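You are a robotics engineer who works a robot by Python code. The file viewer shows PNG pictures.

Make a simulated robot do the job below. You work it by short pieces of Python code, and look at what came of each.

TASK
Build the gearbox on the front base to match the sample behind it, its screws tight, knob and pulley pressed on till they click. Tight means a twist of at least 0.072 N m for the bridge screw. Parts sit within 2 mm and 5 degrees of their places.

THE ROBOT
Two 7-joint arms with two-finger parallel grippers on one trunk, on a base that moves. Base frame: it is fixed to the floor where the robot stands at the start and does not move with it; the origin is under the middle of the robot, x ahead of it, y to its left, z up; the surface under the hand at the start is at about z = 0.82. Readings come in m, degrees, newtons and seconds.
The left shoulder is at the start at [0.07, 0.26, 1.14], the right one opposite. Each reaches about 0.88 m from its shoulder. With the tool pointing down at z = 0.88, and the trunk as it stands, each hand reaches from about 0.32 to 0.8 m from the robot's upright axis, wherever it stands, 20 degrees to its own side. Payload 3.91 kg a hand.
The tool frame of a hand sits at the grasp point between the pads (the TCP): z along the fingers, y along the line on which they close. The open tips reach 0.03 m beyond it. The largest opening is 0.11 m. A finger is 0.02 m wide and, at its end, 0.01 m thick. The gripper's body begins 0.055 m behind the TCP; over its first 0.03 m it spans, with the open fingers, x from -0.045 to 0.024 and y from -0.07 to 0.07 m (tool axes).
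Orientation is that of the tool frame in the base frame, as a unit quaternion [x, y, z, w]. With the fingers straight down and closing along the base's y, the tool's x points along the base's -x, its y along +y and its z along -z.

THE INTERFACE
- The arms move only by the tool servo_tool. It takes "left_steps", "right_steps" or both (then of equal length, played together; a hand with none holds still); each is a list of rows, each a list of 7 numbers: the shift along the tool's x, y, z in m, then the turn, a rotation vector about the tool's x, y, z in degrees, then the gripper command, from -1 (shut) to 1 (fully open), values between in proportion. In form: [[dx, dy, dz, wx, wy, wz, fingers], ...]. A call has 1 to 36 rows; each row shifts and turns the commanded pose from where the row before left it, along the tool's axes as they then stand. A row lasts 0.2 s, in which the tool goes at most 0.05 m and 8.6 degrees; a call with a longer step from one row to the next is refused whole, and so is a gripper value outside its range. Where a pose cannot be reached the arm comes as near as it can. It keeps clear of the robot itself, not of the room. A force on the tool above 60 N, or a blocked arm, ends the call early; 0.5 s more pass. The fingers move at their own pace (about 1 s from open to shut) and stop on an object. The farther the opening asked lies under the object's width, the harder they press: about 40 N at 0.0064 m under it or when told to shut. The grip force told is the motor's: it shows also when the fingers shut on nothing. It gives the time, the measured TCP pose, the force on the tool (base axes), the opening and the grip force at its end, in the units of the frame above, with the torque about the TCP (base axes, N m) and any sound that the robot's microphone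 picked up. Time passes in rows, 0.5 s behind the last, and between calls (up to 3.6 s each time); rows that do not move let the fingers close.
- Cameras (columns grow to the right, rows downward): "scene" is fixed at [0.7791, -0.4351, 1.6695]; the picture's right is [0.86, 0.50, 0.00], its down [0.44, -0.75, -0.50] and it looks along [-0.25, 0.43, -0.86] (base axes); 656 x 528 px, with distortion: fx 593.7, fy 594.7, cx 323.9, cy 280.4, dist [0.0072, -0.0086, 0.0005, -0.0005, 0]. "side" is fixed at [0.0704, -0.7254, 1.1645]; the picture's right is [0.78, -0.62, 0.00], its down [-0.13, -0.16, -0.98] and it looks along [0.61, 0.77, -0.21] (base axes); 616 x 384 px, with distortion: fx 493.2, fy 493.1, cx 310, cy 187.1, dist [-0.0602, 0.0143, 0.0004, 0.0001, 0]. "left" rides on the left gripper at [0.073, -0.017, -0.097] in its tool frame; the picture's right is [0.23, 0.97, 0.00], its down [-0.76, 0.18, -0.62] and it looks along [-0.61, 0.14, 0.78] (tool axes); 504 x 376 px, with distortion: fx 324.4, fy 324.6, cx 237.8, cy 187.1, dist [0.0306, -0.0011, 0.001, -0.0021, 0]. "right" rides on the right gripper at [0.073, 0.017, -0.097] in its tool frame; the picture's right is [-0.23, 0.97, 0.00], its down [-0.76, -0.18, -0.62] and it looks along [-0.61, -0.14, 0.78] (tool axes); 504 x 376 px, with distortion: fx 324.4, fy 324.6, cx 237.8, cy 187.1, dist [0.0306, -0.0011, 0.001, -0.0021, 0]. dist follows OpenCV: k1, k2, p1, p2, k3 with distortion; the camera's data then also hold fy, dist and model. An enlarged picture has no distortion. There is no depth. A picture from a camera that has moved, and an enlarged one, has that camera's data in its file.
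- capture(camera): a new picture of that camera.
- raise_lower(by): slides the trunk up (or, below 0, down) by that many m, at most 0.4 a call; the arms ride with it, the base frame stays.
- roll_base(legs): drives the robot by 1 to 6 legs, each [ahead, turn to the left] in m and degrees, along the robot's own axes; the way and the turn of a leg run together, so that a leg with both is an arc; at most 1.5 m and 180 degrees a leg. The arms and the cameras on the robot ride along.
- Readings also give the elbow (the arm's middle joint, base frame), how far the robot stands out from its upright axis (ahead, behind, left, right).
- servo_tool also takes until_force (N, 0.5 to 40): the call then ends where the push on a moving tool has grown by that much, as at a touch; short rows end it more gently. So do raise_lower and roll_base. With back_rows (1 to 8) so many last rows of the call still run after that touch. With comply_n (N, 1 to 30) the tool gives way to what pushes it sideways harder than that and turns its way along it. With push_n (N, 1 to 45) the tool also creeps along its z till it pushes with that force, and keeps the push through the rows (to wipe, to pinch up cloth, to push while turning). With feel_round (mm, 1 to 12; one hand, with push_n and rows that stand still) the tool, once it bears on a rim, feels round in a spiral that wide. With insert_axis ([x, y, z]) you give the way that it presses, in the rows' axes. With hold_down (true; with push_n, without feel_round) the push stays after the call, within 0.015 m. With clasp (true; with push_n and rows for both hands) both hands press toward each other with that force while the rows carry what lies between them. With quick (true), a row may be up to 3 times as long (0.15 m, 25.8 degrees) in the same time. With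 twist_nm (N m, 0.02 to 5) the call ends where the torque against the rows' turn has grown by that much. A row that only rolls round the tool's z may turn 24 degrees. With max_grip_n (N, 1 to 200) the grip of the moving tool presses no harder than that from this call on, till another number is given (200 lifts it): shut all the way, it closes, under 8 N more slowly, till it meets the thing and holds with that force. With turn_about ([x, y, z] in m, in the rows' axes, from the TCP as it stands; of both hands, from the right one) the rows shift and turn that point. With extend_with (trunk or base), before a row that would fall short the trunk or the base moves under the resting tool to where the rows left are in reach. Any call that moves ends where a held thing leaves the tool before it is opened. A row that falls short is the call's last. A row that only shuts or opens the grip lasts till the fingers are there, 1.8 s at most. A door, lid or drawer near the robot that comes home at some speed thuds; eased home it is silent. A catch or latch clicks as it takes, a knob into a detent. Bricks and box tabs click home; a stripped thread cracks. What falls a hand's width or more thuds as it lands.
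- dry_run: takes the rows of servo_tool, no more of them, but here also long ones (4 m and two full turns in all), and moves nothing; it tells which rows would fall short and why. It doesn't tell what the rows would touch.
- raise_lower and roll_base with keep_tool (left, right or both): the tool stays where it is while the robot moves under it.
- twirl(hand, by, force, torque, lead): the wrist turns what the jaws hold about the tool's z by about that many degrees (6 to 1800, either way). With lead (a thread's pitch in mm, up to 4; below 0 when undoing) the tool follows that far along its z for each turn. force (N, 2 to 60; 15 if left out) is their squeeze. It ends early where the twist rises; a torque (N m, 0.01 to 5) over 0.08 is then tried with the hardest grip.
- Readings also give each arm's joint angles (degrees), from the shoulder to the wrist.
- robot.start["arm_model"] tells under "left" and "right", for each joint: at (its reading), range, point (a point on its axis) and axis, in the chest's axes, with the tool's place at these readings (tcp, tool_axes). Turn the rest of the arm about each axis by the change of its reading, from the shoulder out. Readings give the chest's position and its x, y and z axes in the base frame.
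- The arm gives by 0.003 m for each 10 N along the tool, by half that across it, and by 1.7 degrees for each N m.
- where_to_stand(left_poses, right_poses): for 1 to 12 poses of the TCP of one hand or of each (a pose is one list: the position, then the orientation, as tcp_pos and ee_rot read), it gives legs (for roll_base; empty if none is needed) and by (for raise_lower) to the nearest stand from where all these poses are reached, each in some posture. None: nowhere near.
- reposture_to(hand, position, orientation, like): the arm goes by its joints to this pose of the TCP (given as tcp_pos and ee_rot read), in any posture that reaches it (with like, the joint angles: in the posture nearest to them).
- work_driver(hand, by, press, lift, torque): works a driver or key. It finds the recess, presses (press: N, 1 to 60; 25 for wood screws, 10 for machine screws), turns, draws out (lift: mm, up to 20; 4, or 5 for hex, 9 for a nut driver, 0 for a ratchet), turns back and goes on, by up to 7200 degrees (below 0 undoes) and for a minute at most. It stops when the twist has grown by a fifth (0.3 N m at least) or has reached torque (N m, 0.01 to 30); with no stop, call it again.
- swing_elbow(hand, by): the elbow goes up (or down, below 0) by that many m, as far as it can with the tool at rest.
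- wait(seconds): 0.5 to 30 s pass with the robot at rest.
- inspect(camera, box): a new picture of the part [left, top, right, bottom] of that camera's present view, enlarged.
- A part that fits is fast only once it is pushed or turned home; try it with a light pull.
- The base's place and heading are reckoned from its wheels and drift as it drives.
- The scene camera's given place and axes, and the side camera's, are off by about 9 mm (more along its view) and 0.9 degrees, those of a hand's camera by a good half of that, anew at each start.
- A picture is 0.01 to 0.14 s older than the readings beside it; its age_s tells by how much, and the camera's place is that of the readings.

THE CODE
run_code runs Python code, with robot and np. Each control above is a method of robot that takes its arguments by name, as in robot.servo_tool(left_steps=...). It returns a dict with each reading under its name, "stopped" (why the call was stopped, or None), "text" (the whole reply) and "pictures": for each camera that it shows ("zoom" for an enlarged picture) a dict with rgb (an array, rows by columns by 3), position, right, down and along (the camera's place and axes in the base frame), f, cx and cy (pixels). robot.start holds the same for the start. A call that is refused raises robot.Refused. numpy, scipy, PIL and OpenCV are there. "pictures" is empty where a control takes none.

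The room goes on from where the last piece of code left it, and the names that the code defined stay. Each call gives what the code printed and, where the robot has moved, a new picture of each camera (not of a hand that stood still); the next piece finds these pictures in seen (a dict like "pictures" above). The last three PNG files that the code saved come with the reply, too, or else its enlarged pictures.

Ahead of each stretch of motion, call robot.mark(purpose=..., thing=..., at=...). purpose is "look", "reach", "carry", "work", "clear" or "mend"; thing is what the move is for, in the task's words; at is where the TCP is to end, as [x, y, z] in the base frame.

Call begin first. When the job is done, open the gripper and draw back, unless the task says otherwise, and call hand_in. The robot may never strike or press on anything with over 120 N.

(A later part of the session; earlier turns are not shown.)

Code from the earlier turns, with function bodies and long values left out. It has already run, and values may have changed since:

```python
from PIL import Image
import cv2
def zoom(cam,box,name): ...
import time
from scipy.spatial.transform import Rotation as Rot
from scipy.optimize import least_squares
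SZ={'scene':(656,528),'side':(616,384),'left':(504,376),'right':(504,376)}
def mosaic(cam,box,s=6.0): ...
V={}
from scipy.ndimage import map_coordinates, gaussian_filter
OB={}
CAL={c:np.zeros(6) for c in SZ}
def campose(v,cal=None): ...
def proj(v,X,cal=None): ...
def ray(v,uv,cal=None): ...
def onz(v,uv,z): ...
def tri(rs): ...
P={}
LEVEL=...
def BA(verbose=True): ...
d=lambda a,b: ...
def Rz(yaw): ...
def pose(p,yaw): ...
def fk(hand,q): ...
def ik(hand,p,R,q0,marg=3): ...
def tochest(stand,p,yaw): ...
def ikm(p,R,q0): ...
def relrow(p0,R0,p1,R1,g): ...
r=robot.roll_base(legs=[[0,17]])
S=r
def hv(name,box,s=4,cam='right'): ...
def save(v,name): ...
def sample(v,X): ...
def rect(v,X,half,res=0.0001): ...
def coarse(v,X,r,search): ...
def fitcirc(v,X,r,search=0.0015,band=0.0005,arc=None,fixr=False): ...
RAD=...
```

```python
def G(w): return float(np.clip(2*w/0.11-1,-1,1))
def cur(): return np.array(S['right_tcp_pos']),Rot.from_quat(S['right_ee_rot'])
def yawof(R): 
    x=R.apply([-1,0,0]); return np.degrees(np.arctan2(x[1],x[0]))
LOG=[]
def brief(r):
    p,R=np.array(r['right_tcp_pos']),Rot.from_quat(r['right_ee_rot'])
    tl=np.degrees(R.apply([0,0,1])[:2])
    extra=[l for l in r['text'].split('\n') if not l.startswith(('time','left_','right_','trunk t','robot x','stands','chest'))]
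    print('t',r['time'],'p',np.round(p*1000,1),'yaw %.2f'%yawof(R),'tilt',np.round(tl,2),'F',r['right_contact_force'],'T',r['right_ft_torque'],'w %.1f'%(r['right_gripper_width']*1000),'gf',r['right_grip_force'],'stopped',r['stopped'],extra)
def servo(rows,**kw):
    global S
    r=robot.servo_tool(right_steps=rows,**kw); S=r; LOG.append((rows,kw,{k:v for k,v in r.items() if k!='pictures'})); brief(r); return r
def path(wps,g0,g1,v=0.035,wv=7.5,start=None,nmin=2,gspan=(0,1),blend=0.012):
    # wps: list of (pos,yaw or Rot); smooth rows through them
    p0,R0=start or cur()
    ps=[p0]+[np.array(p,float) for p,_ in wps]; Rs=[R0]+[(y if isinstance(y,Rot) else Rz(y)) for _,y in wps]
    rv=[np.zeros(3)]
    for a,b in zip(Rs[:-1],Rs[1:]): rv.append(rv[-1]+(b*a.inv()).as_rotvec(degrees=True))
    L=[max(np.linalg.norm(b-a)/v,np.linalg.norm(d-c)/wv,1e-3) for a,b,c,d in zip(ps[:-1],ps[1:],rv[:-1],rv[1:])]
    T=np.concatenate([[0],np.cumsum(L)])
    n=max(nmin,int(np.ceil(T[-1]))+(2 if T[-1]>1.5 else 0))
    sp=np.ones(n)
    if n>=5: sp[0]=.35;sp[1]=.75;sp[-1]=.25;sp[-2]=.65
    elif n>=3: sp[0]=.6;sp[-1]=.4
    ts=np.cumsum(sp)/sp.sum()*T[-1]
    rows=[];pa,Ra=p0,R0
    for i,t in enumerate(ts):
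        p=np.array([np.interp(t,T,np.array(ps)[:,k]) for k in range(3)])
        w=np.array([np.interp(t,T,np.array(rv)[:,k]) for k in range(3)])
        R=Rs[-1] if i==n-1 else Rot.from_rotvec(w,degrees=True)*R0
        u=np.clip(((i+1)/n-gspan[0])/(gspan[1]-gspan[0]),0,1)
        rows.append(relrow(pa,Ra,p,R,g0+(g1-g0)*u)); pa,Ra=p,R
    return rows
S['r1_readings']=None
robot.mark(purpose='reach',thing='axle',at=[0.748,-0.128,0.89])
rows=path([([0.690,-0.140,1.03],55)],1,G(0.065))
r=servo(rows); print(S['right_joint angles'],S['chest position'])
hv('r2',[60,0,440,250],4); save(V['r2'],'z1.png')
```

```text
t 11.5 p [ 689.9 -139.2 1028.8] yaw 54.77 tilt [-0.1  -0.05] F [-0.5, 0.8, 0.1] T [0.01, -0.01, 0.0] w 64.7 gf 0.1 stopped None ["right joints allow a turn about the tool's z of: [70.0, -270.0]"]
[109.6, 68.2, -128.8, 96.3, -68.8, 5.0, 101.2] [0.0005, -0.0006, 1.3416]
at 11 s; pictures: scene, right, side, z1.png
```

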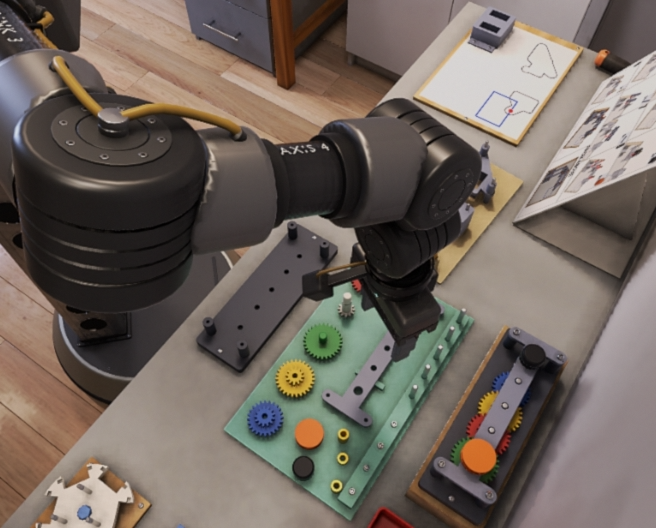

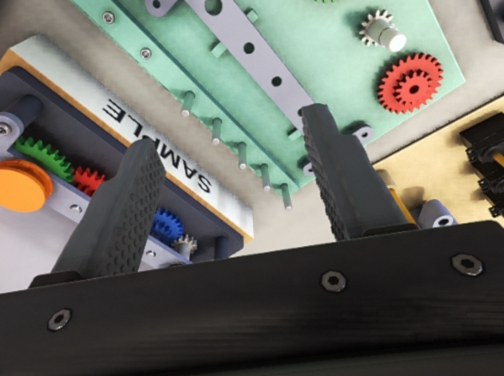

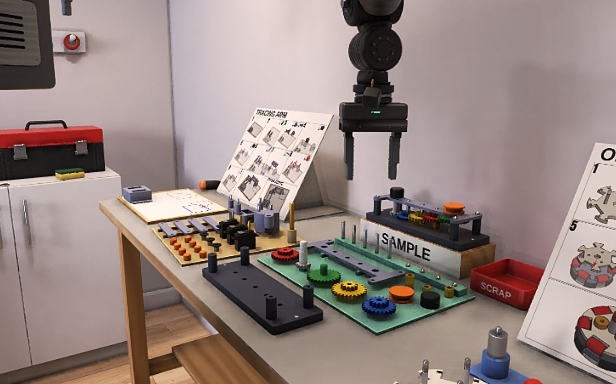

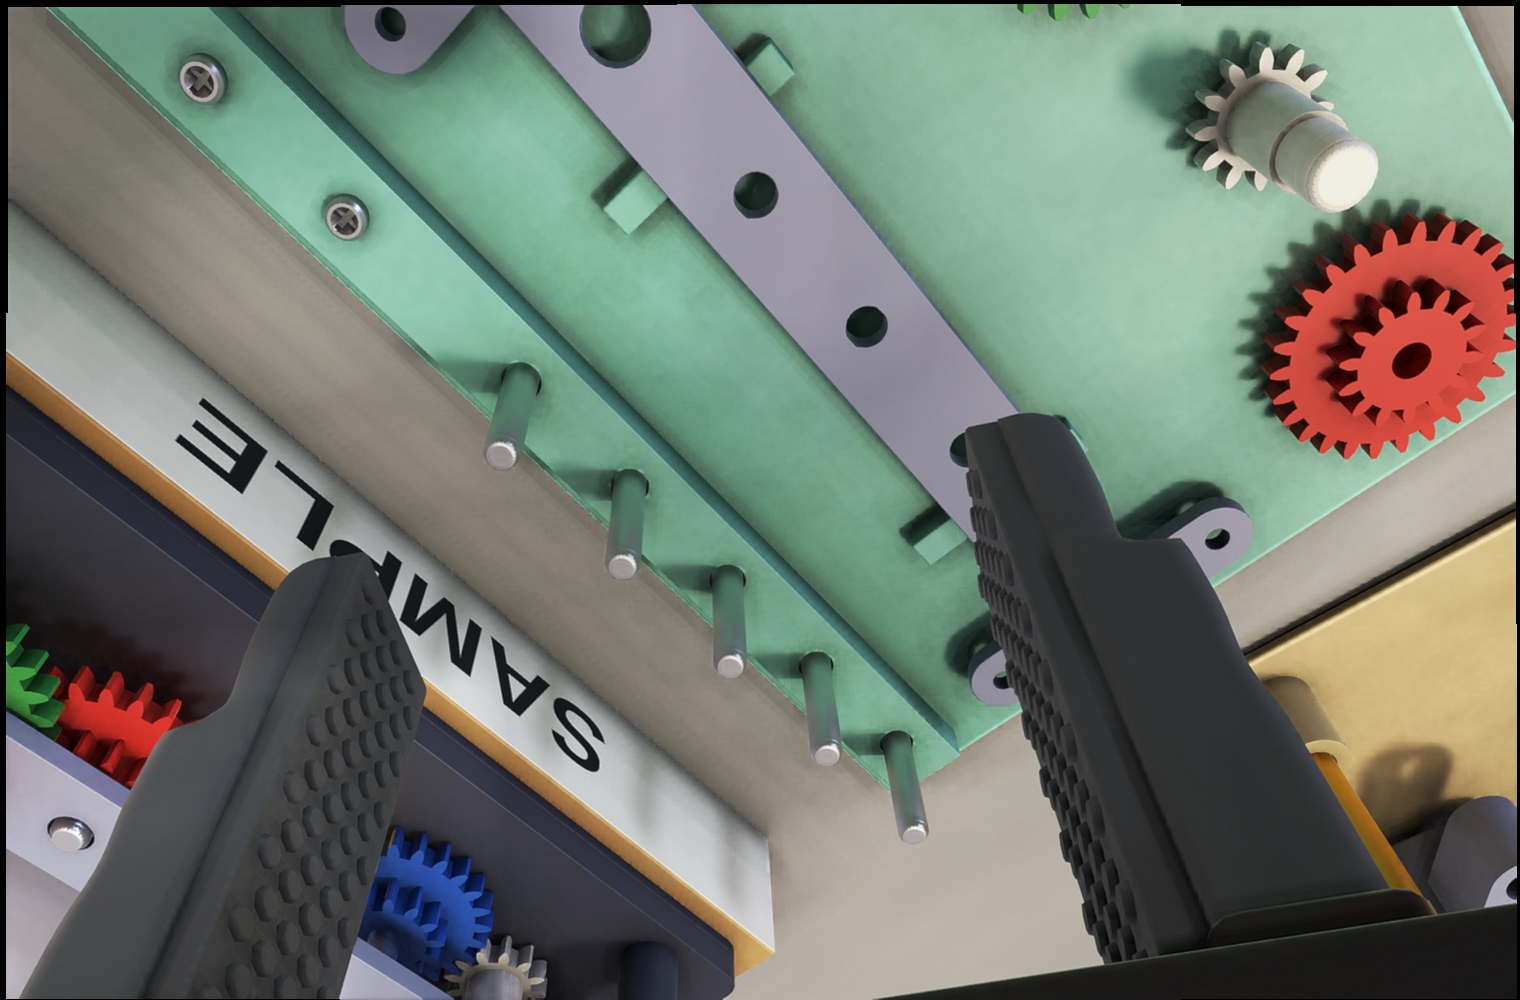

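```python
def campose(v,cal=None,dp=None):
    c=(cal or CAL)[v['cam']]
    if 'R0' not in v:
        R=np.stack([v['right'],v['down'],v['along']],1); u,_,w=np.linalg.svd(R); v['R0']=u@w
    R=v['R0']; p=v['position']+R@c[:3]; R=R@Rot.from_rotvec(c[3:]).as_matrix()
    d=v.get('dp') if dp is None else dp
    if d is not None:
        Q=Rot.from_rotvec(d[3:]).as_matrix(); o=v.get('tcp',v['position'])
        p=o+d[:3]+Q@(p-o); R=Q@R
    return p,R
def proj(v,X,cal=None,dp=None):
    p,R=campose(v,cal,dp); q=(np.asarray(X)-p)@R
    return np.stack([v['f']*q[...,0]/q[...,2]+v['cx'],v['f']*q[...,1]/q[...,2]+v['cy']],-1)
# nominal mount from readings
ms=[]
for v,tp,q in [(V['right0'],robot.start['right_tcp_pos'],robot.start['right_ee_rot'])]+[(V[k],V[k]['tcp'],V[k]['q']) for k in('r1','r2')]:
    campose(v); Rt=Rot.from_quat(q); ms.append((Rt.inv().apply(v['position']-tp),Rt.inv()*Rot.from_matrix(v['R0'])))
    print(np.round(ms[-1][0]*1000,2),np.round(ms[-1][1].as_rotvec(degrees=True),3))
RAD.update({n:.0027 for n in('PLn','PLf','PRn','PRf')}); RAD.update({n:.003 for n in('BLn','BLf','BRn','BRf')})
RAD.update({f'H{i}':.0043 for i in range(1,6)}); RAD.update(B1=.007,B5=.007,B2=.0047,B3=.0047,B4=.0047,tall=.00725,short=.00725,mid=.00725)
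OB['r1']=dict(BRn=(498,157),BRf=(487,393),B5=(602,299),B4=(753,323),B3=(887,343),B2=(1024,365),B1=(1146,384),BLn=(1277,288),BLf=(1190,497),red=(1315,63),tall=(348,341),short=(277,357),mid=(142,394),pulley=(264,153),
  A5=(699,596),A4=(822,613),A3=(943,629),A2=(1061,645),A1=(1178,660),S4=(172,462),S3=(297,479),S2=(419,496),S1=(539,513),white=(1094,42),knob=(97,210),s4=(601,973),s3=(723,985),s2=(848,998),sRn=(359,879),sRf=(362,1023),sLn=(1072,958))
OB['r2']=dict(B5=(615,30),B4=(756,194),B3=(866,326),red=(1412,360),BLn=(1217,538),A5=(501,455),A4=(622,566),A3=(730,665),A2=(826,754),A1=(914,832),S2=(200,80),S1=(344,220),white=(1347,177),s4=(66,838))
OB['scene1']={n:tuple(proj(V['scene1'],P[n])) for n in ['H1','H2','H3','H4','H5','PLn','PRn','PRf']}
def refine(k,names=None,search=0.0012,usemodel=False,verbose=True):
    v=V[k]; out=[]; OB.setdefault(k,{})
    for n in (names or list(OB[k])):
        if n not in RAD: continue
        X0=P[n] if (usemodel or n not in OB[k]) else onz(v,OB[k][n],P[n][2])
        X,rr,e=fitcirc(v,X0,RAD[n],search)
        ok=abs(rr-RAD[n])<0.00025 and e<0.08
        if ok: OB[k][n]=tuple(proj(v,X)); W[k,n]=0.4
        out.append(f"{n}:{'ok' if ok else 'BAD'} d{np.round((X-X0)[:2]*1000,2)} r{rr*1000:.2f} e{e:.3f}")
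    if verbose: print(k,'; '.join(out))
W={}
for k in OB: refine(k)
```

```text
[ 72.4  18.2 -96.7] [-27.301 -34.54   98.743]
[ 71.33  16.76 -96.05] [-27.349 -34.573  98.697]
[ 73.06  17.66 -97.55] [-27.627 -34.518  98.657]
scene0 PLn:ok d[-0.11  0.12] r2.67 e0.025; PLf:ok d[-0.31  0.04] r2.68 e0.027; PRf:ok d[-0.07 -0.07] r2.71 e0.023; H1:ok d[-0.08  0.04] r4.30 e0.032; H2:ok d[0.01 0.03] r4.33 e0.028; H3:ok d[-0.12 -0.  ] r4.33 e0.023; H4:ok d[-0.08 -0.08] r4.33 e0.024; red:ok d[0.02 0.15] r4.18 e0.021; yellow:ok d[ 0.02 -0.15] r4.19 e0.020; blue:ok d[ 0.08 -0.16] r4.18 e0.020; BLn:ok d[0.05 0.01] r2.98 e0.025; BLf:ok d[0.02 0.06] r2.98 e0.024; B1:ok d[-0.05  0.11] r6.98 e0.031; B2:ok d[ 0.05 -0.01] r4.71 e0.023; B3:ok d[-0.11 -0.1 ] r4.71 e0.029; B4:ok d[-0.1   0.11] r4.71 e0.024; B5:ok d[ 0.06 -0.07] r7.02 e0.026; BRn:ok d[-0.08 -0.06] r3.02 e0.019; BRf:ok d[-0.08  0.02] r3.01 e0.027; tall:ok d[ 0.01 -0.02] r7.28 e0.019; short:ok d[-0.01 -0.04] r7.30 e0.018; mid:ok d[ 0.23 -0.13] r7.29 e0.019; pulley:ok d[-0.41  0.3 ] r20.03 e0.021
side0 PLn:ok d[-0.38  0.17] r2.62 e0.057; PLf:ok d[-0.2  -0.18] r2.67 e0.064; PRn:ok d[-0.18 -0.2 ] r2.68 e0.028; PRf:ok d[0.2  0.36] r2.66 e0.044; H1:BAD d[ 0.02 -0.06] r4.24 e0.084; H2:ok d[0.11 0.28] r4.30 e0.056; H3:ok d[-0.09 -0.17] r4.26 e0.056; H4:ok d[-0.04  0.06] r4.14 e0.047; H5:ok d[0.08 0.27] r4.27 e0.068; red:ok d[ 0.05 -0.02] r4.17 e0.051; yellow:ok d[0.09 0.16] r4.19 e0.036; blue:ok d[0.28 0.28] r4.23 e0.030; BLf:BAD d[0.25 0.87] r2.98 e0.085; B1:ok d[0.21 0.02] r6.93 e0.069; B2:ok d[0.13 0.02] r4.65 e0.066; B3:BAD d[-0.24 -0.24] r4.66 e0.084; B4:ok d[-0.07 -0.4 ] r4.67 e0.073; B5:BAD d[-0.16 -0.19] r6.96 e0.084; BRn:ok d[ 0.22 -0.39] r2.98 e0.067; BRf:ok d[ 0.19 -0.04] r2.98 e0.051; tall:ok d[-0.3  -0.36] r7.45 e0.066; short:BAD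 d[0.22 0.12] r7.45 e0.087; mid:BAD d[ 0.08 -0.11] r7.53 e0.059; pulley:ok d[-0.34 -0.23] r20.00 e0.045
right0 blue:ok d[0.11 0.02] r4.20 e0.023; yellow:ok d[0.01 0.  ] r4.19 e0.021; pulley:ok d[ 1.06 -0.13] r20.09 e0.023; tall:ok d[ 0.29 -0.15] r7.37 e0.032; short:ok d[ 0.34 -0.07] r7.39 e0.028; mid:ok d[0.01 0.24] r7.46 e0.030; BRn:ok d[-0.18  0.09] r2.97 e0.026; BRf:ok d[-0.22  0.01] r2.94 e0.039; B4:ok d[ 0.01 -0.15] r4.70 e0.024; B3:ok d[-0.11 -0.01] r4.69 e0.043; B2:ok d[-0.13 -0.17] r4.67 e0.027
left0 red:ok d[ 0.06 -0.11] r4.20 e0.022; BLn:ok d[ 0.01 -0.09] r3.04 e0.027; B2:ok d[ 0.12 -0.12] r4.71 e0.027
r1 BRn:ok d[ 0.29 -0.12] r3.03 e0.029; BRf:ok d[ 0.03 -0.04] r2.99 e0.026; B5:ok d[0.07 0.  ] r7.04 e0.029; B4:ok d[-0.01 -0.01] r4.73 e0.027; B3:ok d[ 0.26 -0.1 ] r4.73 e0.030; B2:ok d[0.12 0.05] r4.71 e0.025; B1:ok d[ 0.11 -0.15] r7.00 e0.034; BLn:ok d[-0.1   0.12] r2.99 e0.031; BLf:ok d[0.04 0.02] r2.94 e0.024; red:ok d[0.13 0.1 ] r4.18 e0.005; tall:ok d[-0.48  0.08] r7.41 e0.028; short:ok d[ 0.21 -0.33] r7.44 e0.034; mid:ok d[ 0.44 -0.24] r7.46 e0.044; pulley:ok d[ 0.68 -0.45] r20.15 e0.024
r2 B5:ok d[-0.24 -0.21] r7.11 e0.019; B4:ok d[0.25 0.01] r4.75 e0.024; B3:ok d[0.05 0.12] r4.74 e0.023; red:ok d[ 0.18 -0.03] r4.20 e0.022; BLn:ok d[0.13 0.22] r3.04 e0.024
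scene1 H1:ok d[-0.01 -0.03] r4.29 e0.028; H2:ok d[-0.04  0.09] r4.31 e0.029; H3:ok d[-0.11 -0.03] r4.31 e0.021; H4:ok d[-0.06 -0.15] r4.32 e0.026; H5:ok d[-0.09 -0.02] r4.32 e0.026; PLn:ok d[-0.29  0.18] r2.67 e0.016; PRn:ok d[-0.83 -0.87] r2.68 e0.021; PRf:ok d[-0.05 -0.1 ] r2.71 e0.024
at 11 s; pictures: none, as the robot has not moved
```

```python
from scipy.sparse import lil_matrix
al=np.array([-0.073,-0.017,0.094])
RM0=Rot.from_rotvec(np.mean([m[1].as_rotvec() for m in ms],0)).as_matrix(); PM0=np.array([0.073,0.017,-0.097])
def toolcam(cal=None):
    c=(cal or CAL)['right']; return PM0+RM0@c[:3], RM0@Rot.from_rotvec(c[3:]).as_matrix()
def projtool(v,Xt,cal=None):
    p,R=toolcam(cal); q=(np.asarray(Xt)-p)@R
    return np.stack([v['f']*q[...,0]/q[...,2]+v['cx'],v['f']*q[...,1]/q[...,2]+v['cy']],-1)
def toolpose(v):
    p,R=campose(v); pm,Rm=toolcam(); Rt=R@Rm.T
    return p-Rt@pm,Rot.from_matrix(Rt)
V['rfA']['w']=V['rfB']['w']=0.1101
FING=[('rfA',1,-1,(526,63)),('rfA',-1,-1,(617,233)),('rfB',1,1,(56,77)),('rfB',-1,1,(56,288)),('r2',1,-1,(369,552)),('r2',-1,-1,(428,692)),('r2',1,1,(965,427))]
FP=np.array([0.01,0.03,0.0])
DIST=[('H1','H2',36),('H2','H3',40),('H3','H4',38),('H4','H5',42),('B1','B2',36),('B2','B3',40),('B3','B4',38),('B4','B5',42),('PLn','PLf',64),('PRn','PRf',64),('PLn','PRn',212),('PLf','PRf',212),('BLn','BLf',64),('BRn','BRf',64),('BLn','BRn',212),('BLf','BRf',212)]
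V['right0']['epoch']=0;V['left0']['epoch']=0
def BA(verbose=True):
    ns=list(P); cs=list(SZ); hs=[k for k in OB if V[k]['cam'] in('left','right')]
    x0=np.concatenate([CAL[c] for c in cs]+[FP]+[V[k].get('dp',np.zeros(6)) for k in hs]+[P[n] for n in ns]); o1=27; o2=o1+6*len(hs)
    pre={k:([n for n in o if n in P]) for k,o in OB.items()}
    idx={n:i for i,n in enumerate(ns)}
    pre={k:(np.array([idx[n] for n in nn],int),np.array([OB[k][n] for n in nn]).reshape(-1,2),np.array([W.get((k,n),1.5) for n in nn])[:,None]) for k,nn in pre.items()}
    def res(x):
        cal={c:x[6*i:6*i+6] for i,c in enumerate(cs)}; X=x[o2:].reshape(-1,3); fp=x[24:27]
        dps=dict(zip(hs,x[o1:o2].reshape(-1,6)))
        r=[]
        for c in cs:
            s=1.6 if c in('scene','side') else .55
            r+=[cal[c][:3]/(0.006*s),cal[c][3:]/(np.radians(.6)*s)]
        r.append((fp-[0.01,0.03,0.0])/[0.0005,0.0005,0.0005])
        for k,sx,sy,uv in FING: r.append((projtool(V[k],[sx*fp[0],sy*(V[k]['w']/2+fp[2]),fp[1]],cal)-uv)/2.5)
        for k in hs:
            sg=np.array([.0005,.0005,.0005,.002,.002,.002]) if V[k]['epoch']==1 else np.array([.01,.01,.001,.002,.002,.02])
            r.append(dps[k]/sg)
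        for k,(ii,uv,w) in pre.items():
            if len(ii): 
                e=((proj(V[k],X[ii],cal,dps.get(k))-uv)/w).ravel(); r.append(np.sign(e)*np.sqrt(8*(np.sqrt(1+e*e/4)-1)))
        for g in LEVEL:
            z=np.array([X[idx[n]][2] for n in g if n in idx]); r.append((z-z.mean())/0.00005)
        r.append(np.array([(np.linalg.norm(X[idx[a]]-X[idx[b]])-L/1000)/0.00008 for a,b,L in DIST]))
        return np.concatenate(r)
    s=least_squares(res,x0,x_scale=0.001,max_nfev=25)
    for i,c in enumerate(cs): CAL[c]=s.x[6*i:6*i+6]
    FP[:]=s.x[24:27]
    for k,d in zip(hs,s.x[o1:o2].reshape(-1,6)): V[k]['dp']=d
    for n,X in zip(ns,s.x[o2:].reshape(-1,3)): P[n]=X
    if verbose:
        for c in cs: print(c,np.round(CAL[c][:3]*1000,1),np.round(np.degrees(CAL[c][3:]),2))
        print('FP',np.round(FP*1000,2),[np.round(projtool(V[k],[sx*FP[0],sy*(V[k]['w']/2+FP[2]),FP[1]])-uv,1).tolist() for k,sx,sy,uv in FING])
        for k,o in OB.items(): 
            e={n:np.linalg.norm(proj(V[k],P[n])-o[n]) for n in o if n in P}
            if e: print(k,'med %.2f'%np.median(list(e.values())),{n:round(float(x),1) for n,x in e.items() if x>2.5},(np.round(V[k]['dp'][:3]*1000,2),np.round(np.degrees(V[k]['dp'][3:]),2)) if 'dp' in V[k] else '')
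t0=time.time();BA();print(time.time()-t0)
for n in ['A1','A5','R5','S1','H1','H5','PRn','B3','blue','mid','M3']: print(n,np.round(P[n]*1000,1))
```

```text
scene [-12.1  13.2   6.1] [-0.14  0.97  1.35]
side [-1.6 -0.1 -4.5] [-0.14  0.92  0.05]
left [-0.7 -2.4  4.5] [0.15 0.03 0.08]
right [ 2.5  0.2 -0.7] [ 0.2   0.54 -0.21]
FP [ 9.99 29.87  0.93] [[-1.1, -0.7], [2.3, -0.9], [0.6, 1.5], [-0.2, -0.9], [-1.8, -0.7], [1.8, 0.7], [-1.1, 1.4]]
scene0 med 0.19 {'knob': 3.1} 
side0 med 0.31 {'M4': 2.8} 
right0 med 0.22 {} (array([-4.06, -8.62,  0.93]), array([ 0.03, -0.  , -0.77]))
left0 med 0.10 {} (array([ 9.96, -4.2 , -0.46]), array([ 0.  ,  0.02, -0.58]))
r1 med 0.20 {} (array([-0.44,  0.45,  0.1 ]), array([0.01, 0.02, 0.05]))
r2 med 0.43 {} (array([ 0.45, -0.37, -0.19]), array([-0.02, -0.06,  0.04]))
scene1 med 0.09 {} 
3.0220370292663574
A1 [763.1   5.5 876.6]
A5 [ 749.  -137.8  876.6]
R5 [ 749.4 -137.7  838. ]
S1 [ 744.1 -187.6  841.7]
H1 [488.6  -7.7 834.5]
H5 [ 473.3 -162.9  834.5]
PRn [ 438.5 -189.6  867.5]
B3 [686.2 -88.5 840.1]
blue [ 581.6 -266.1  847.7]
mid [ 712.8 -299.2  842.1]
M3 [ 748.  -325.9  825.3]
at 11 s; pictures: none, as the robot has not moved
```

```python
YAW=84.4
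robot.mark(purpose='reach',thing='axle',at=[0.749,-0.138,0.887])
tp=toolpose(V['r2'])
tgt=[P['A5'][0],P['A5'][1],0.925]
r=servo(path([([0.742,-0.138,0.96],YAW-4),(tgt,YAW)],G(0.065),G(0.024),start=tp)); print(np.round(np.array(tgt)*1000,1),S['right_joint angles'],S['chest position'])
hv('r3',[110,0,470,240],4); save(V['r3'],'z1.png')
```

```text
t 13.3 p [ 748.4 -137.9  925.6] yaw 84.65 tilt [ 0.32 -0.18] F [0.5, -0.3, -0.2] T [0.05, -0.02, -0.04] w 24.3 gf 0.1 stopped None ["right joints allow a turn about the tool's z of: [120.0, -240.0]"]
[ 749.  -137.8  925. ] [87.9, 59.0, -123.4, 71.7, -55.8, 8.9, 60.8] [0.0003, -0.0005, 1.3412]
at 13 s; pictures: scene, right, side, z1.png
```

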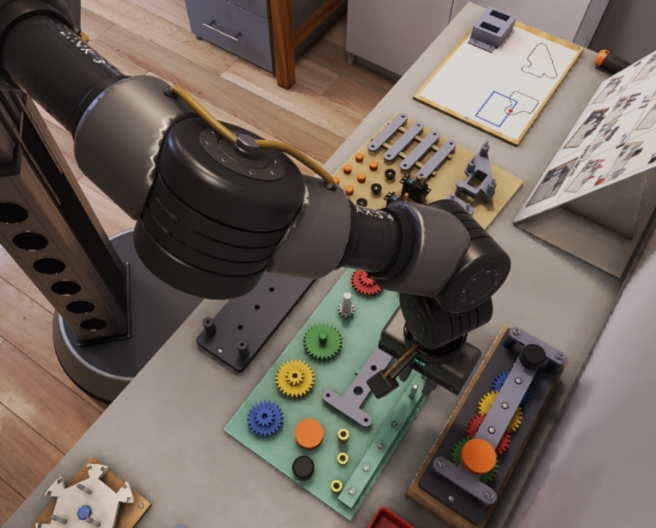

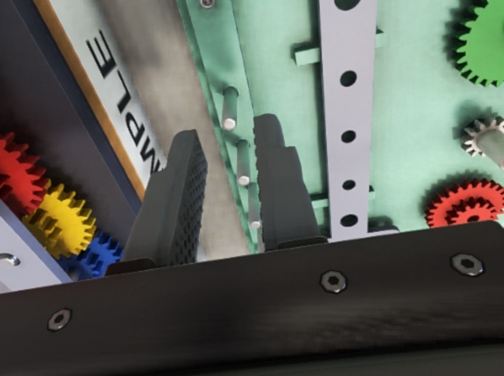

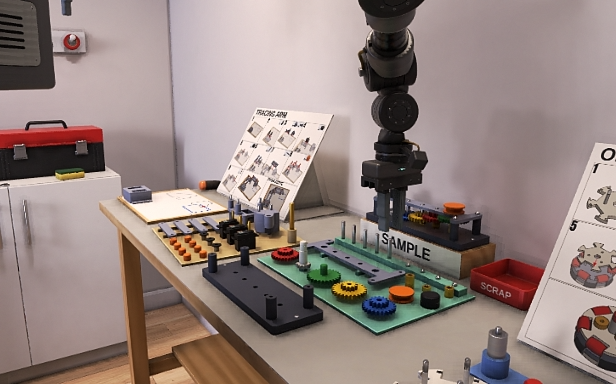

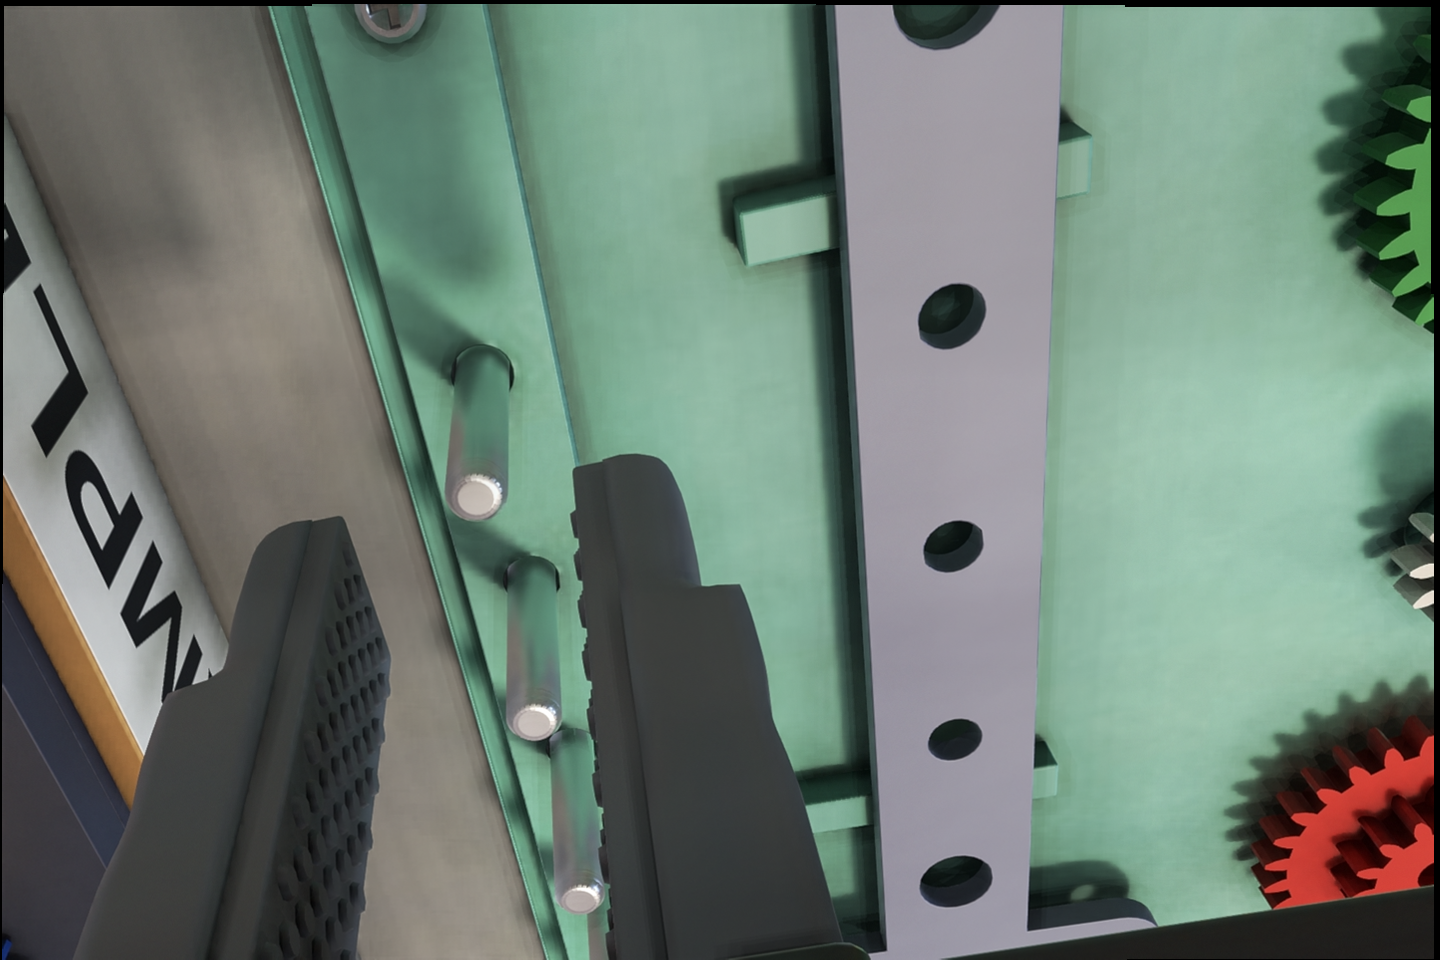

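```python
OB['r3']=dict(A5=(477,496),A4=(535,721),A3=(580,899),B4=(952,316),B3=(953,546),B2=(955,739),B1=(956,881))
for n,uv in OB['r3'].items(): print(n,np.round(proj(V['r3'],P[n])-uv,1))
for n in('A5','A4','A3'):
    X,rr,e=fitcirc(V['r3'],onz(V['r3'],OB['r3'][n],P[n][2]),0.0024,0.0004,0.0004); print(n,proj(V['r3'],X),rr,e)
refine('r3')
for n in('A5','A4','A3'): W['r3',n]=1.0
FING+=[('r3',1,-1,(343,515)),('r3',-1,-1,(393,662)),('r3',1,1,(573,465))]
BA()
for n in ['A1','A2','A3','A4','A5','R5','S1','H1','H5','PRn','B3','blue','mid','M3']: print(n,np.round(P[n]*1000,1))
def show(v):
    p,R=toolpose(v); print('tool',np.round(p*1000,2),'yaw %.2f'%yawof(R),'tilt',np.round(np.degrees(R.apply([0,0,1])[:2]),2),'reading',np.round(v['tcp']*1000,1)); return p,R
show(V['r3'])
```

```text
A5 [3.1 1.7]
A4 [2.3 0. ]
A3 [ 3.1 -1. ]
B4 [-0.7  1.7]
B3 [0.7 0.4]
B2 [ 0.8 -0.7]
B1 [ 1.2 -1. ]
A5 [475.35201543 498.01768   ] 0.0022800142165790133 0.02110403872192983
A4 [534.67752402 725.72195175] 0.0026732797483656453 0.09224740295941677
A3 [582.81642875 900.23868741] 0.002759449458209793 0.06266340142695882
r3 B4:ok d[0.1  0.03] r4.75 e0.023; B3:ok d[0.02 0.07] r4.73 e0.024; B2:ok d[0.1  0.07] r4.72 e0.024; B1:ok d[0.11 0.12] r7.01 e0.023
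scene [-12.4  13.4   6.3] [-0.14  1.01  1.4 ]
side [-2.3  0.1 -4.1] [-0.14  0.98  0.06]
left [-0.7 -2.5  4.7] [0.14 0.03 0.09]
right [ 2.4  0.2 -0.1] [ 0.21  0.54 -0.2 ]
FP [ 9.98 29.85  0.71] [[-1.2, -1.0], [2.5, -0.8], [0.9, 0.8], [0.1, -1.0], [-1.0, -1.2], [2.6, 0.6], [-1.8, 1.1], [-0.9, -0.1], [-0.9, -0.0], [0.5, 2.2]]
scene0 med 0.19 {'knob': 3.1} 
side0 med 0.31 {'M4': 2.8} 
right0 med 0.22 {} (array([-4.28, -8.4 ,  1.1 ]), array([ 0.04, -0.01, -0.82]))
left0 med 0.11 {} (array([10.44, -4.14, -0.48]), array([ 0.01,  0.02, -0.63]))
r1 med 0.21 {} (array([-0.48,  0.42,  0.31]), array([ 0.02,  0.01, -0.01]))
r2 med 0.37 {} (array([ 0.49, -0.61,  0.02]), array([-0.02, -0.06, -0.01]))
scene1 med 0.10 {} 
r3 med 0.13 {} (array([ 0.01,  0.27, -0.45]), array([-0.02, -0.01,  0.09]))
A1 [763.5   5.4 876.4]
A2 [760.1 -30.5 876.4]
A3 [756.6 -66.1 876.4]
A4 [ 752.9 -102.1  876.4]
A5 [ 749.3 -137.9  876.4]
R5 [ 749.7 -137.9  837.7]
S1 [ 744.3 -187.7  841.4]
H1 [489.1  -7.5 834.2]
H5 [ 473.6 -162.7  834.2]
PRn [ 438.7 -189.4  867.2]
B3 [686.5 -88.5 839.8]
blue [ 581.8 -266.   847.5]
mid [ 712.9 -299.3  841.8]
M3 [ 748.1 -326.   825. ]
tool [ 748.26 -138.53  926.06] yaw 84.63 tilt [ 0.36 -0.29] reading [ 748.4 -137.9  925.6]
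at 13 s; pictures: none, as the robot has not moved
```

```python
def locate(k,names,search=0.002,verbose=False,manual=None):
    v=V[k]; v.pop('dp',None); OB[k]={}
    H,Wd=v['rgb'].shape[:2]
    nn=[]
    for n in names:
        uv=proj(v,P[n])
        if 20<uv[0]<Wd-20 and 20<uv[1]<H-20: nn.append(n)
    refine(k,nn,search,True,verbose)
    if manual:
        for n,uv in manual.items(): OB[k][n]=uv; W[k,n]=1.0
    nn=list(OB[k]); X=np.array([P[n] for n in nn]).reshape(-1,3); uv=np.array([OB[k][n] for n in nn]).reshape(-1,2)
    def res(d):
        e=((proj(v,X,None,d)-uv)/0.5).ravel(); e=np.sign(e)*np.sqrt(8*(np.sqrt(1+e*e/4)-1))
        return np.concatenate([e,d/np.array([.0005,.0005,.0005,.0015,.0015,.0015])])
    s=least_squares(res,np.zeros(6),x_scale=0.001); v['dp']=s.x
    print(k,{n:round(float(np.linalg.norm(proj(v,P[n])-OB[k][n])),1) for n in nn})
    return show(v)
robot.mark(purpose='reach',thing='axle',at=[0.7494,-0.1379,0.8864])
tgt=[0.7494,-0.1379,0.8864]
r=servo(path([(tgt,YAW)],G(0.024),G(0.018),start=toolpose(V['r3']),v=0.015))
hv('r4',[150,0,440,240],4); save(V['r4'],'z1.png')
locate('r4',['B4','B3','B2','B1'],verbose=True)
V['s4']=mosaic('side',[345,195,440,262],6); save(V['s4'],'z2.png')
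```

```text
t 14.6 p [ 749.2 -137.8  885.1] yaw 84.16 tilt [0. 0.] F [-0.4, 0.5, -1.0] T [0.02, 0.05, -0.01] w 18.9 gf 0.1 stopped None ["right joints allow a turn about the tool's z of: [130.0, -240.0]"]
r4 B4:ok d[ 0.23 -1.44] r4.69 e0.022; B3:ok d[ 0.28 -1.78] r4.68 e0.024; B2:ok d[ 0.33 -2.17] r4.66 e0.021
r4 {'B4': 0.2, 'B3': 0.1, 'B2': 0.3}
tool [ 750.32 -136.9   885.54] yaw 84.16 tilt [-0.05  0.17] reading [ 749.2 -137.8  885.1]
at 15 s; pictures: scene, right, side, z1.png, z2.png
```

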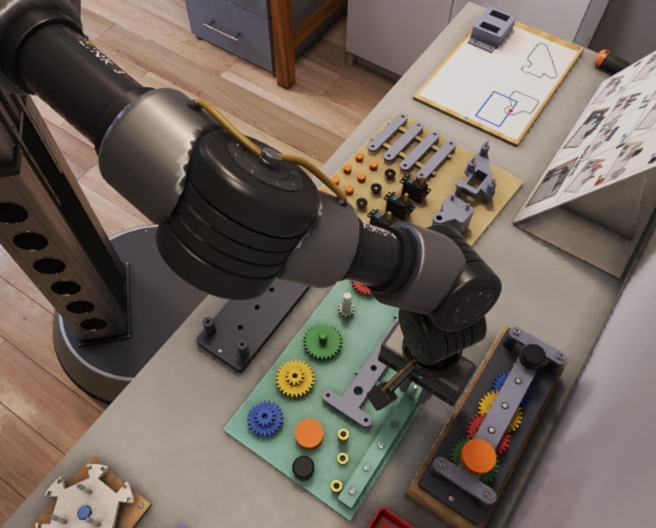

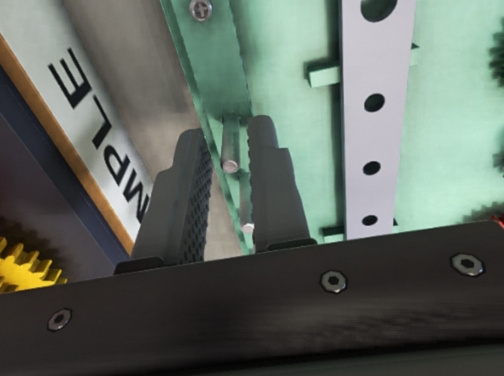

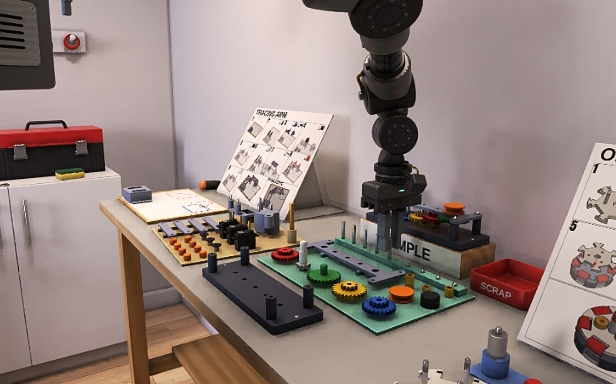

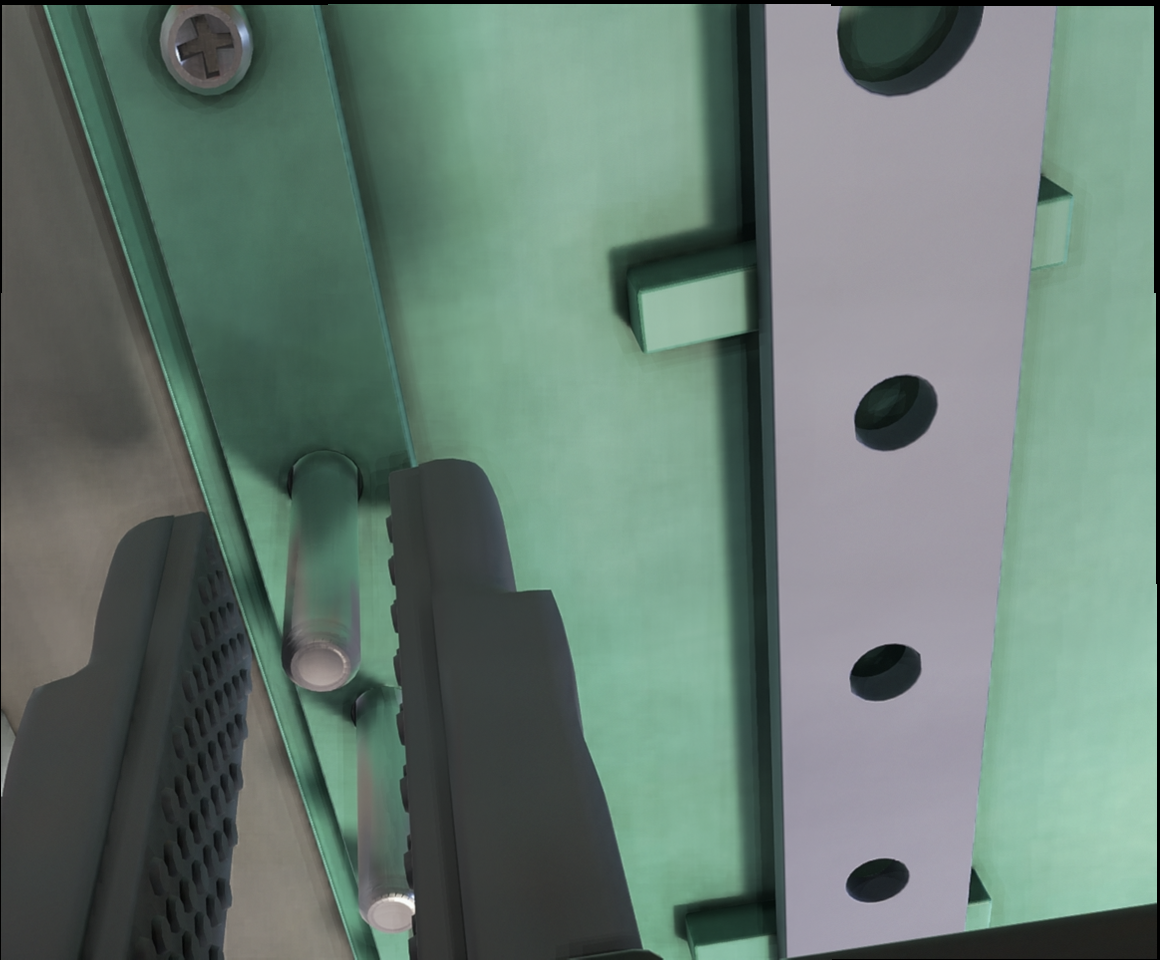

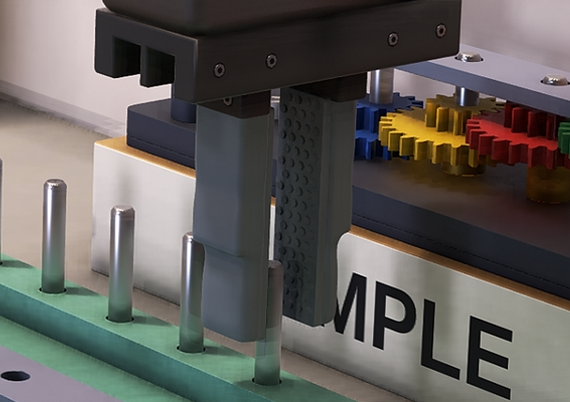

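```python
def shift(dw,g,n=1,R=None,dyaw=0):
    R=R or cur()[1]; d=R.inv().apply(np.array(dw,float))/n
    return [[float(d[0]),float(d[1]),float(d[2]),0.,0.,float(-dyaw/n),float(g)] for _ in range(n)]
def hold(g,n=1): return [[0.,0.,0.,0.,0.,0.,float(g)] for _ in range(n)]
def cmdpose():
    p,R=toolpose(V['r1'])
    for rows,kw,r in LOG:
        for w in rows:
            p=p+R.apply(w[:3]); R=R*Rot.from_rotvec(w[3:6],degrees=True)
    return p,R
p,R=cmdpose(); print('cmd',np.round(p*1000,2),yawof(R),np.degrees(R.apply([0,0,1])[:2]))
r=servo(shift([-0.0009,-0.001,0],G(0.012))+hold(-1,3))
hv('r5',[150,0,440,240],4); save(V['r5'],'z1.png')
locate('r5',['B4','B3','B2','B1'],verbose=True)
```

```text
cmd [ 751.43 -137.83  885.37] 84.26263829433715 [-0.32208274  0.15384937]
t 15.7 p [ 749.2 -139.   885.3] yaw 84.16 tilt [0. 0.] F [0.0, 0.5, -0.3] T [0.0, -0.03, 0.01] w 6.8 gf 40.3 stopped None ["right joints allow a turn about the tool's z of: [130.0, -240.0]"]
r5 B4:ok d[-0.62 -0.57] r4.71 e0.021; B3:ok d[-0.53 -0.69] r4.71 e0.023; B2:ok d[-0.42 -0.84] r4.69 e0.022
r5 {'B4': 0.4, 'B3': 0.1, 'B2': 0.4}
tool [ 749.5  -138.56  885.77] yaw 84.16 tilt [0.02 0.23] reading [ 749.2 -139.   885.3]
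at 16 s; pictures: scene, right, side, z1.png
```

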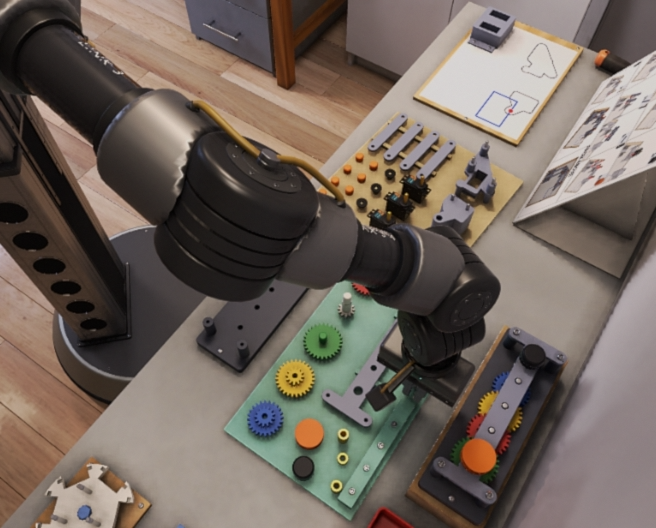

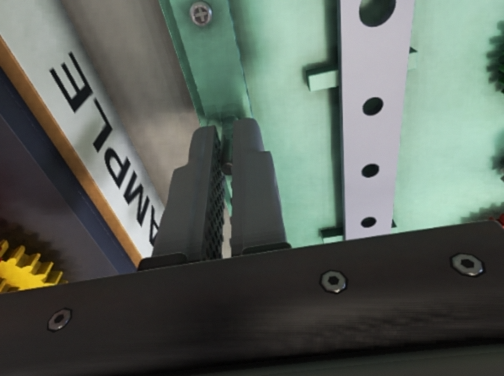

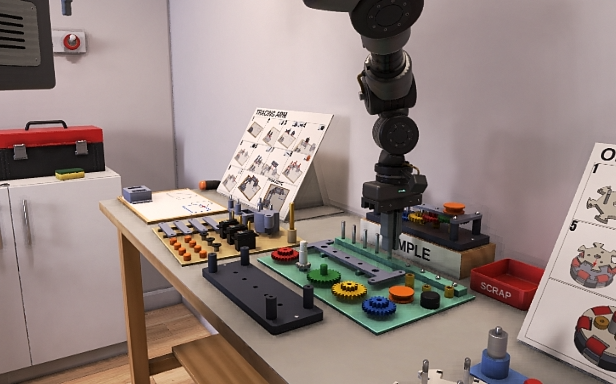

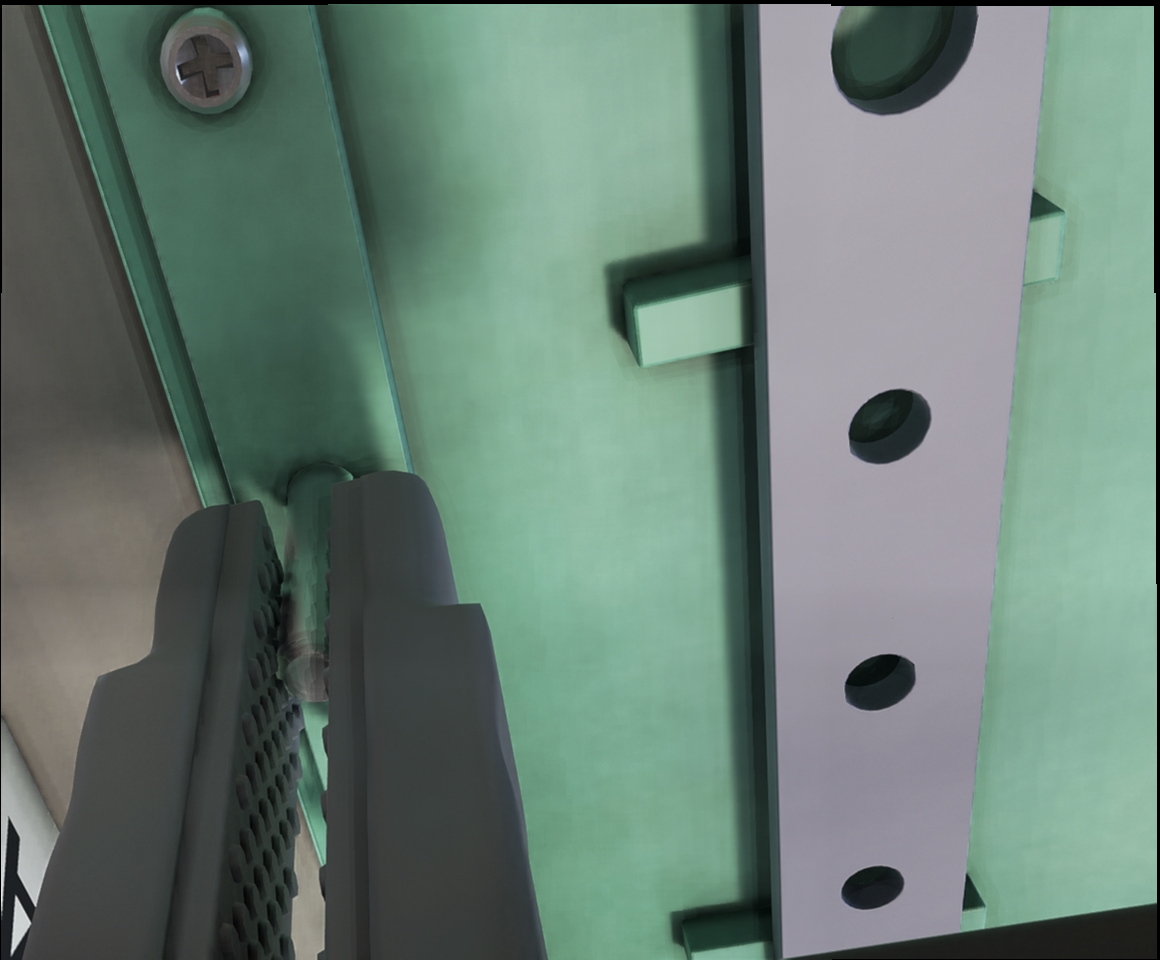

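```python
robot.mark(purpose='carry',thing='axle',at=[0.489,-0.008,0.886])
p,R=toolpose(V['r5']); off=P['A5']-p; off[2]=0
h=P['H1']-off
rows=path([([p[0],p[1],0.915],R),([p[0]-0.01,p[1]+0.005,0.955],YAW),([p[0]-0.05,p[1]+0.025,0.968],YAW),([h[0]+0.03,h[1]-0.015,0.965],YAW),([h[0],h[1],0.94],YAW),([h[0],h[1],0.904],YAW)],-1,-1,start=(p,R),v=0.03)
print(len(rows),np.round(h*1000,2))
r=servo(rows); print(S['right_joint angles'])
hv('r6',[100,0,380,240],4); save(V['r6'],'z1.png')
locate('r6',['H1','H2','PLn','PLf'],verbose=True)
V['s6']=mosaic('side',[195,225,290,290],6); save(V['s6'],'z2.png')
```

```text
16 [489.25  -8.19 834.21]
t 19.4 p [488.6  -7.3 905.3] yaw 84.16 tilt [-0.33 -0.15] F [0.4, -0.4, 0.3] T [0.0, 0.0, 0.0] w 6.8 gf 39.7 stopped None ["right joints allow a turn about the tool's z of: [60.0, -290.0]"]
[80.4, 47.6, -118.5, 119.9, -61.1, -22.4, 113.3]
r6 H1:ok d[-0.68  0.87] r4.30 e0.032; H2:ok d[-0.66  1.  ] r4.21 e0.027; PLn:ok d[-0.58  0.63] r2.70 e0.022; PLf:BAD d[ 2.68 -0.02] r2.88 e0.128
r6 {'H1': 0.1, 'H2': 0.2, 'PLn': 0.2}
tool [488.5   -7.23 906.82] yaw 84.23 tilt [-0.35 -0.11] reading [488.6  -7.3 905.3]
at 19 s; pictures: scene, right, side, z1.png, z2.png
```

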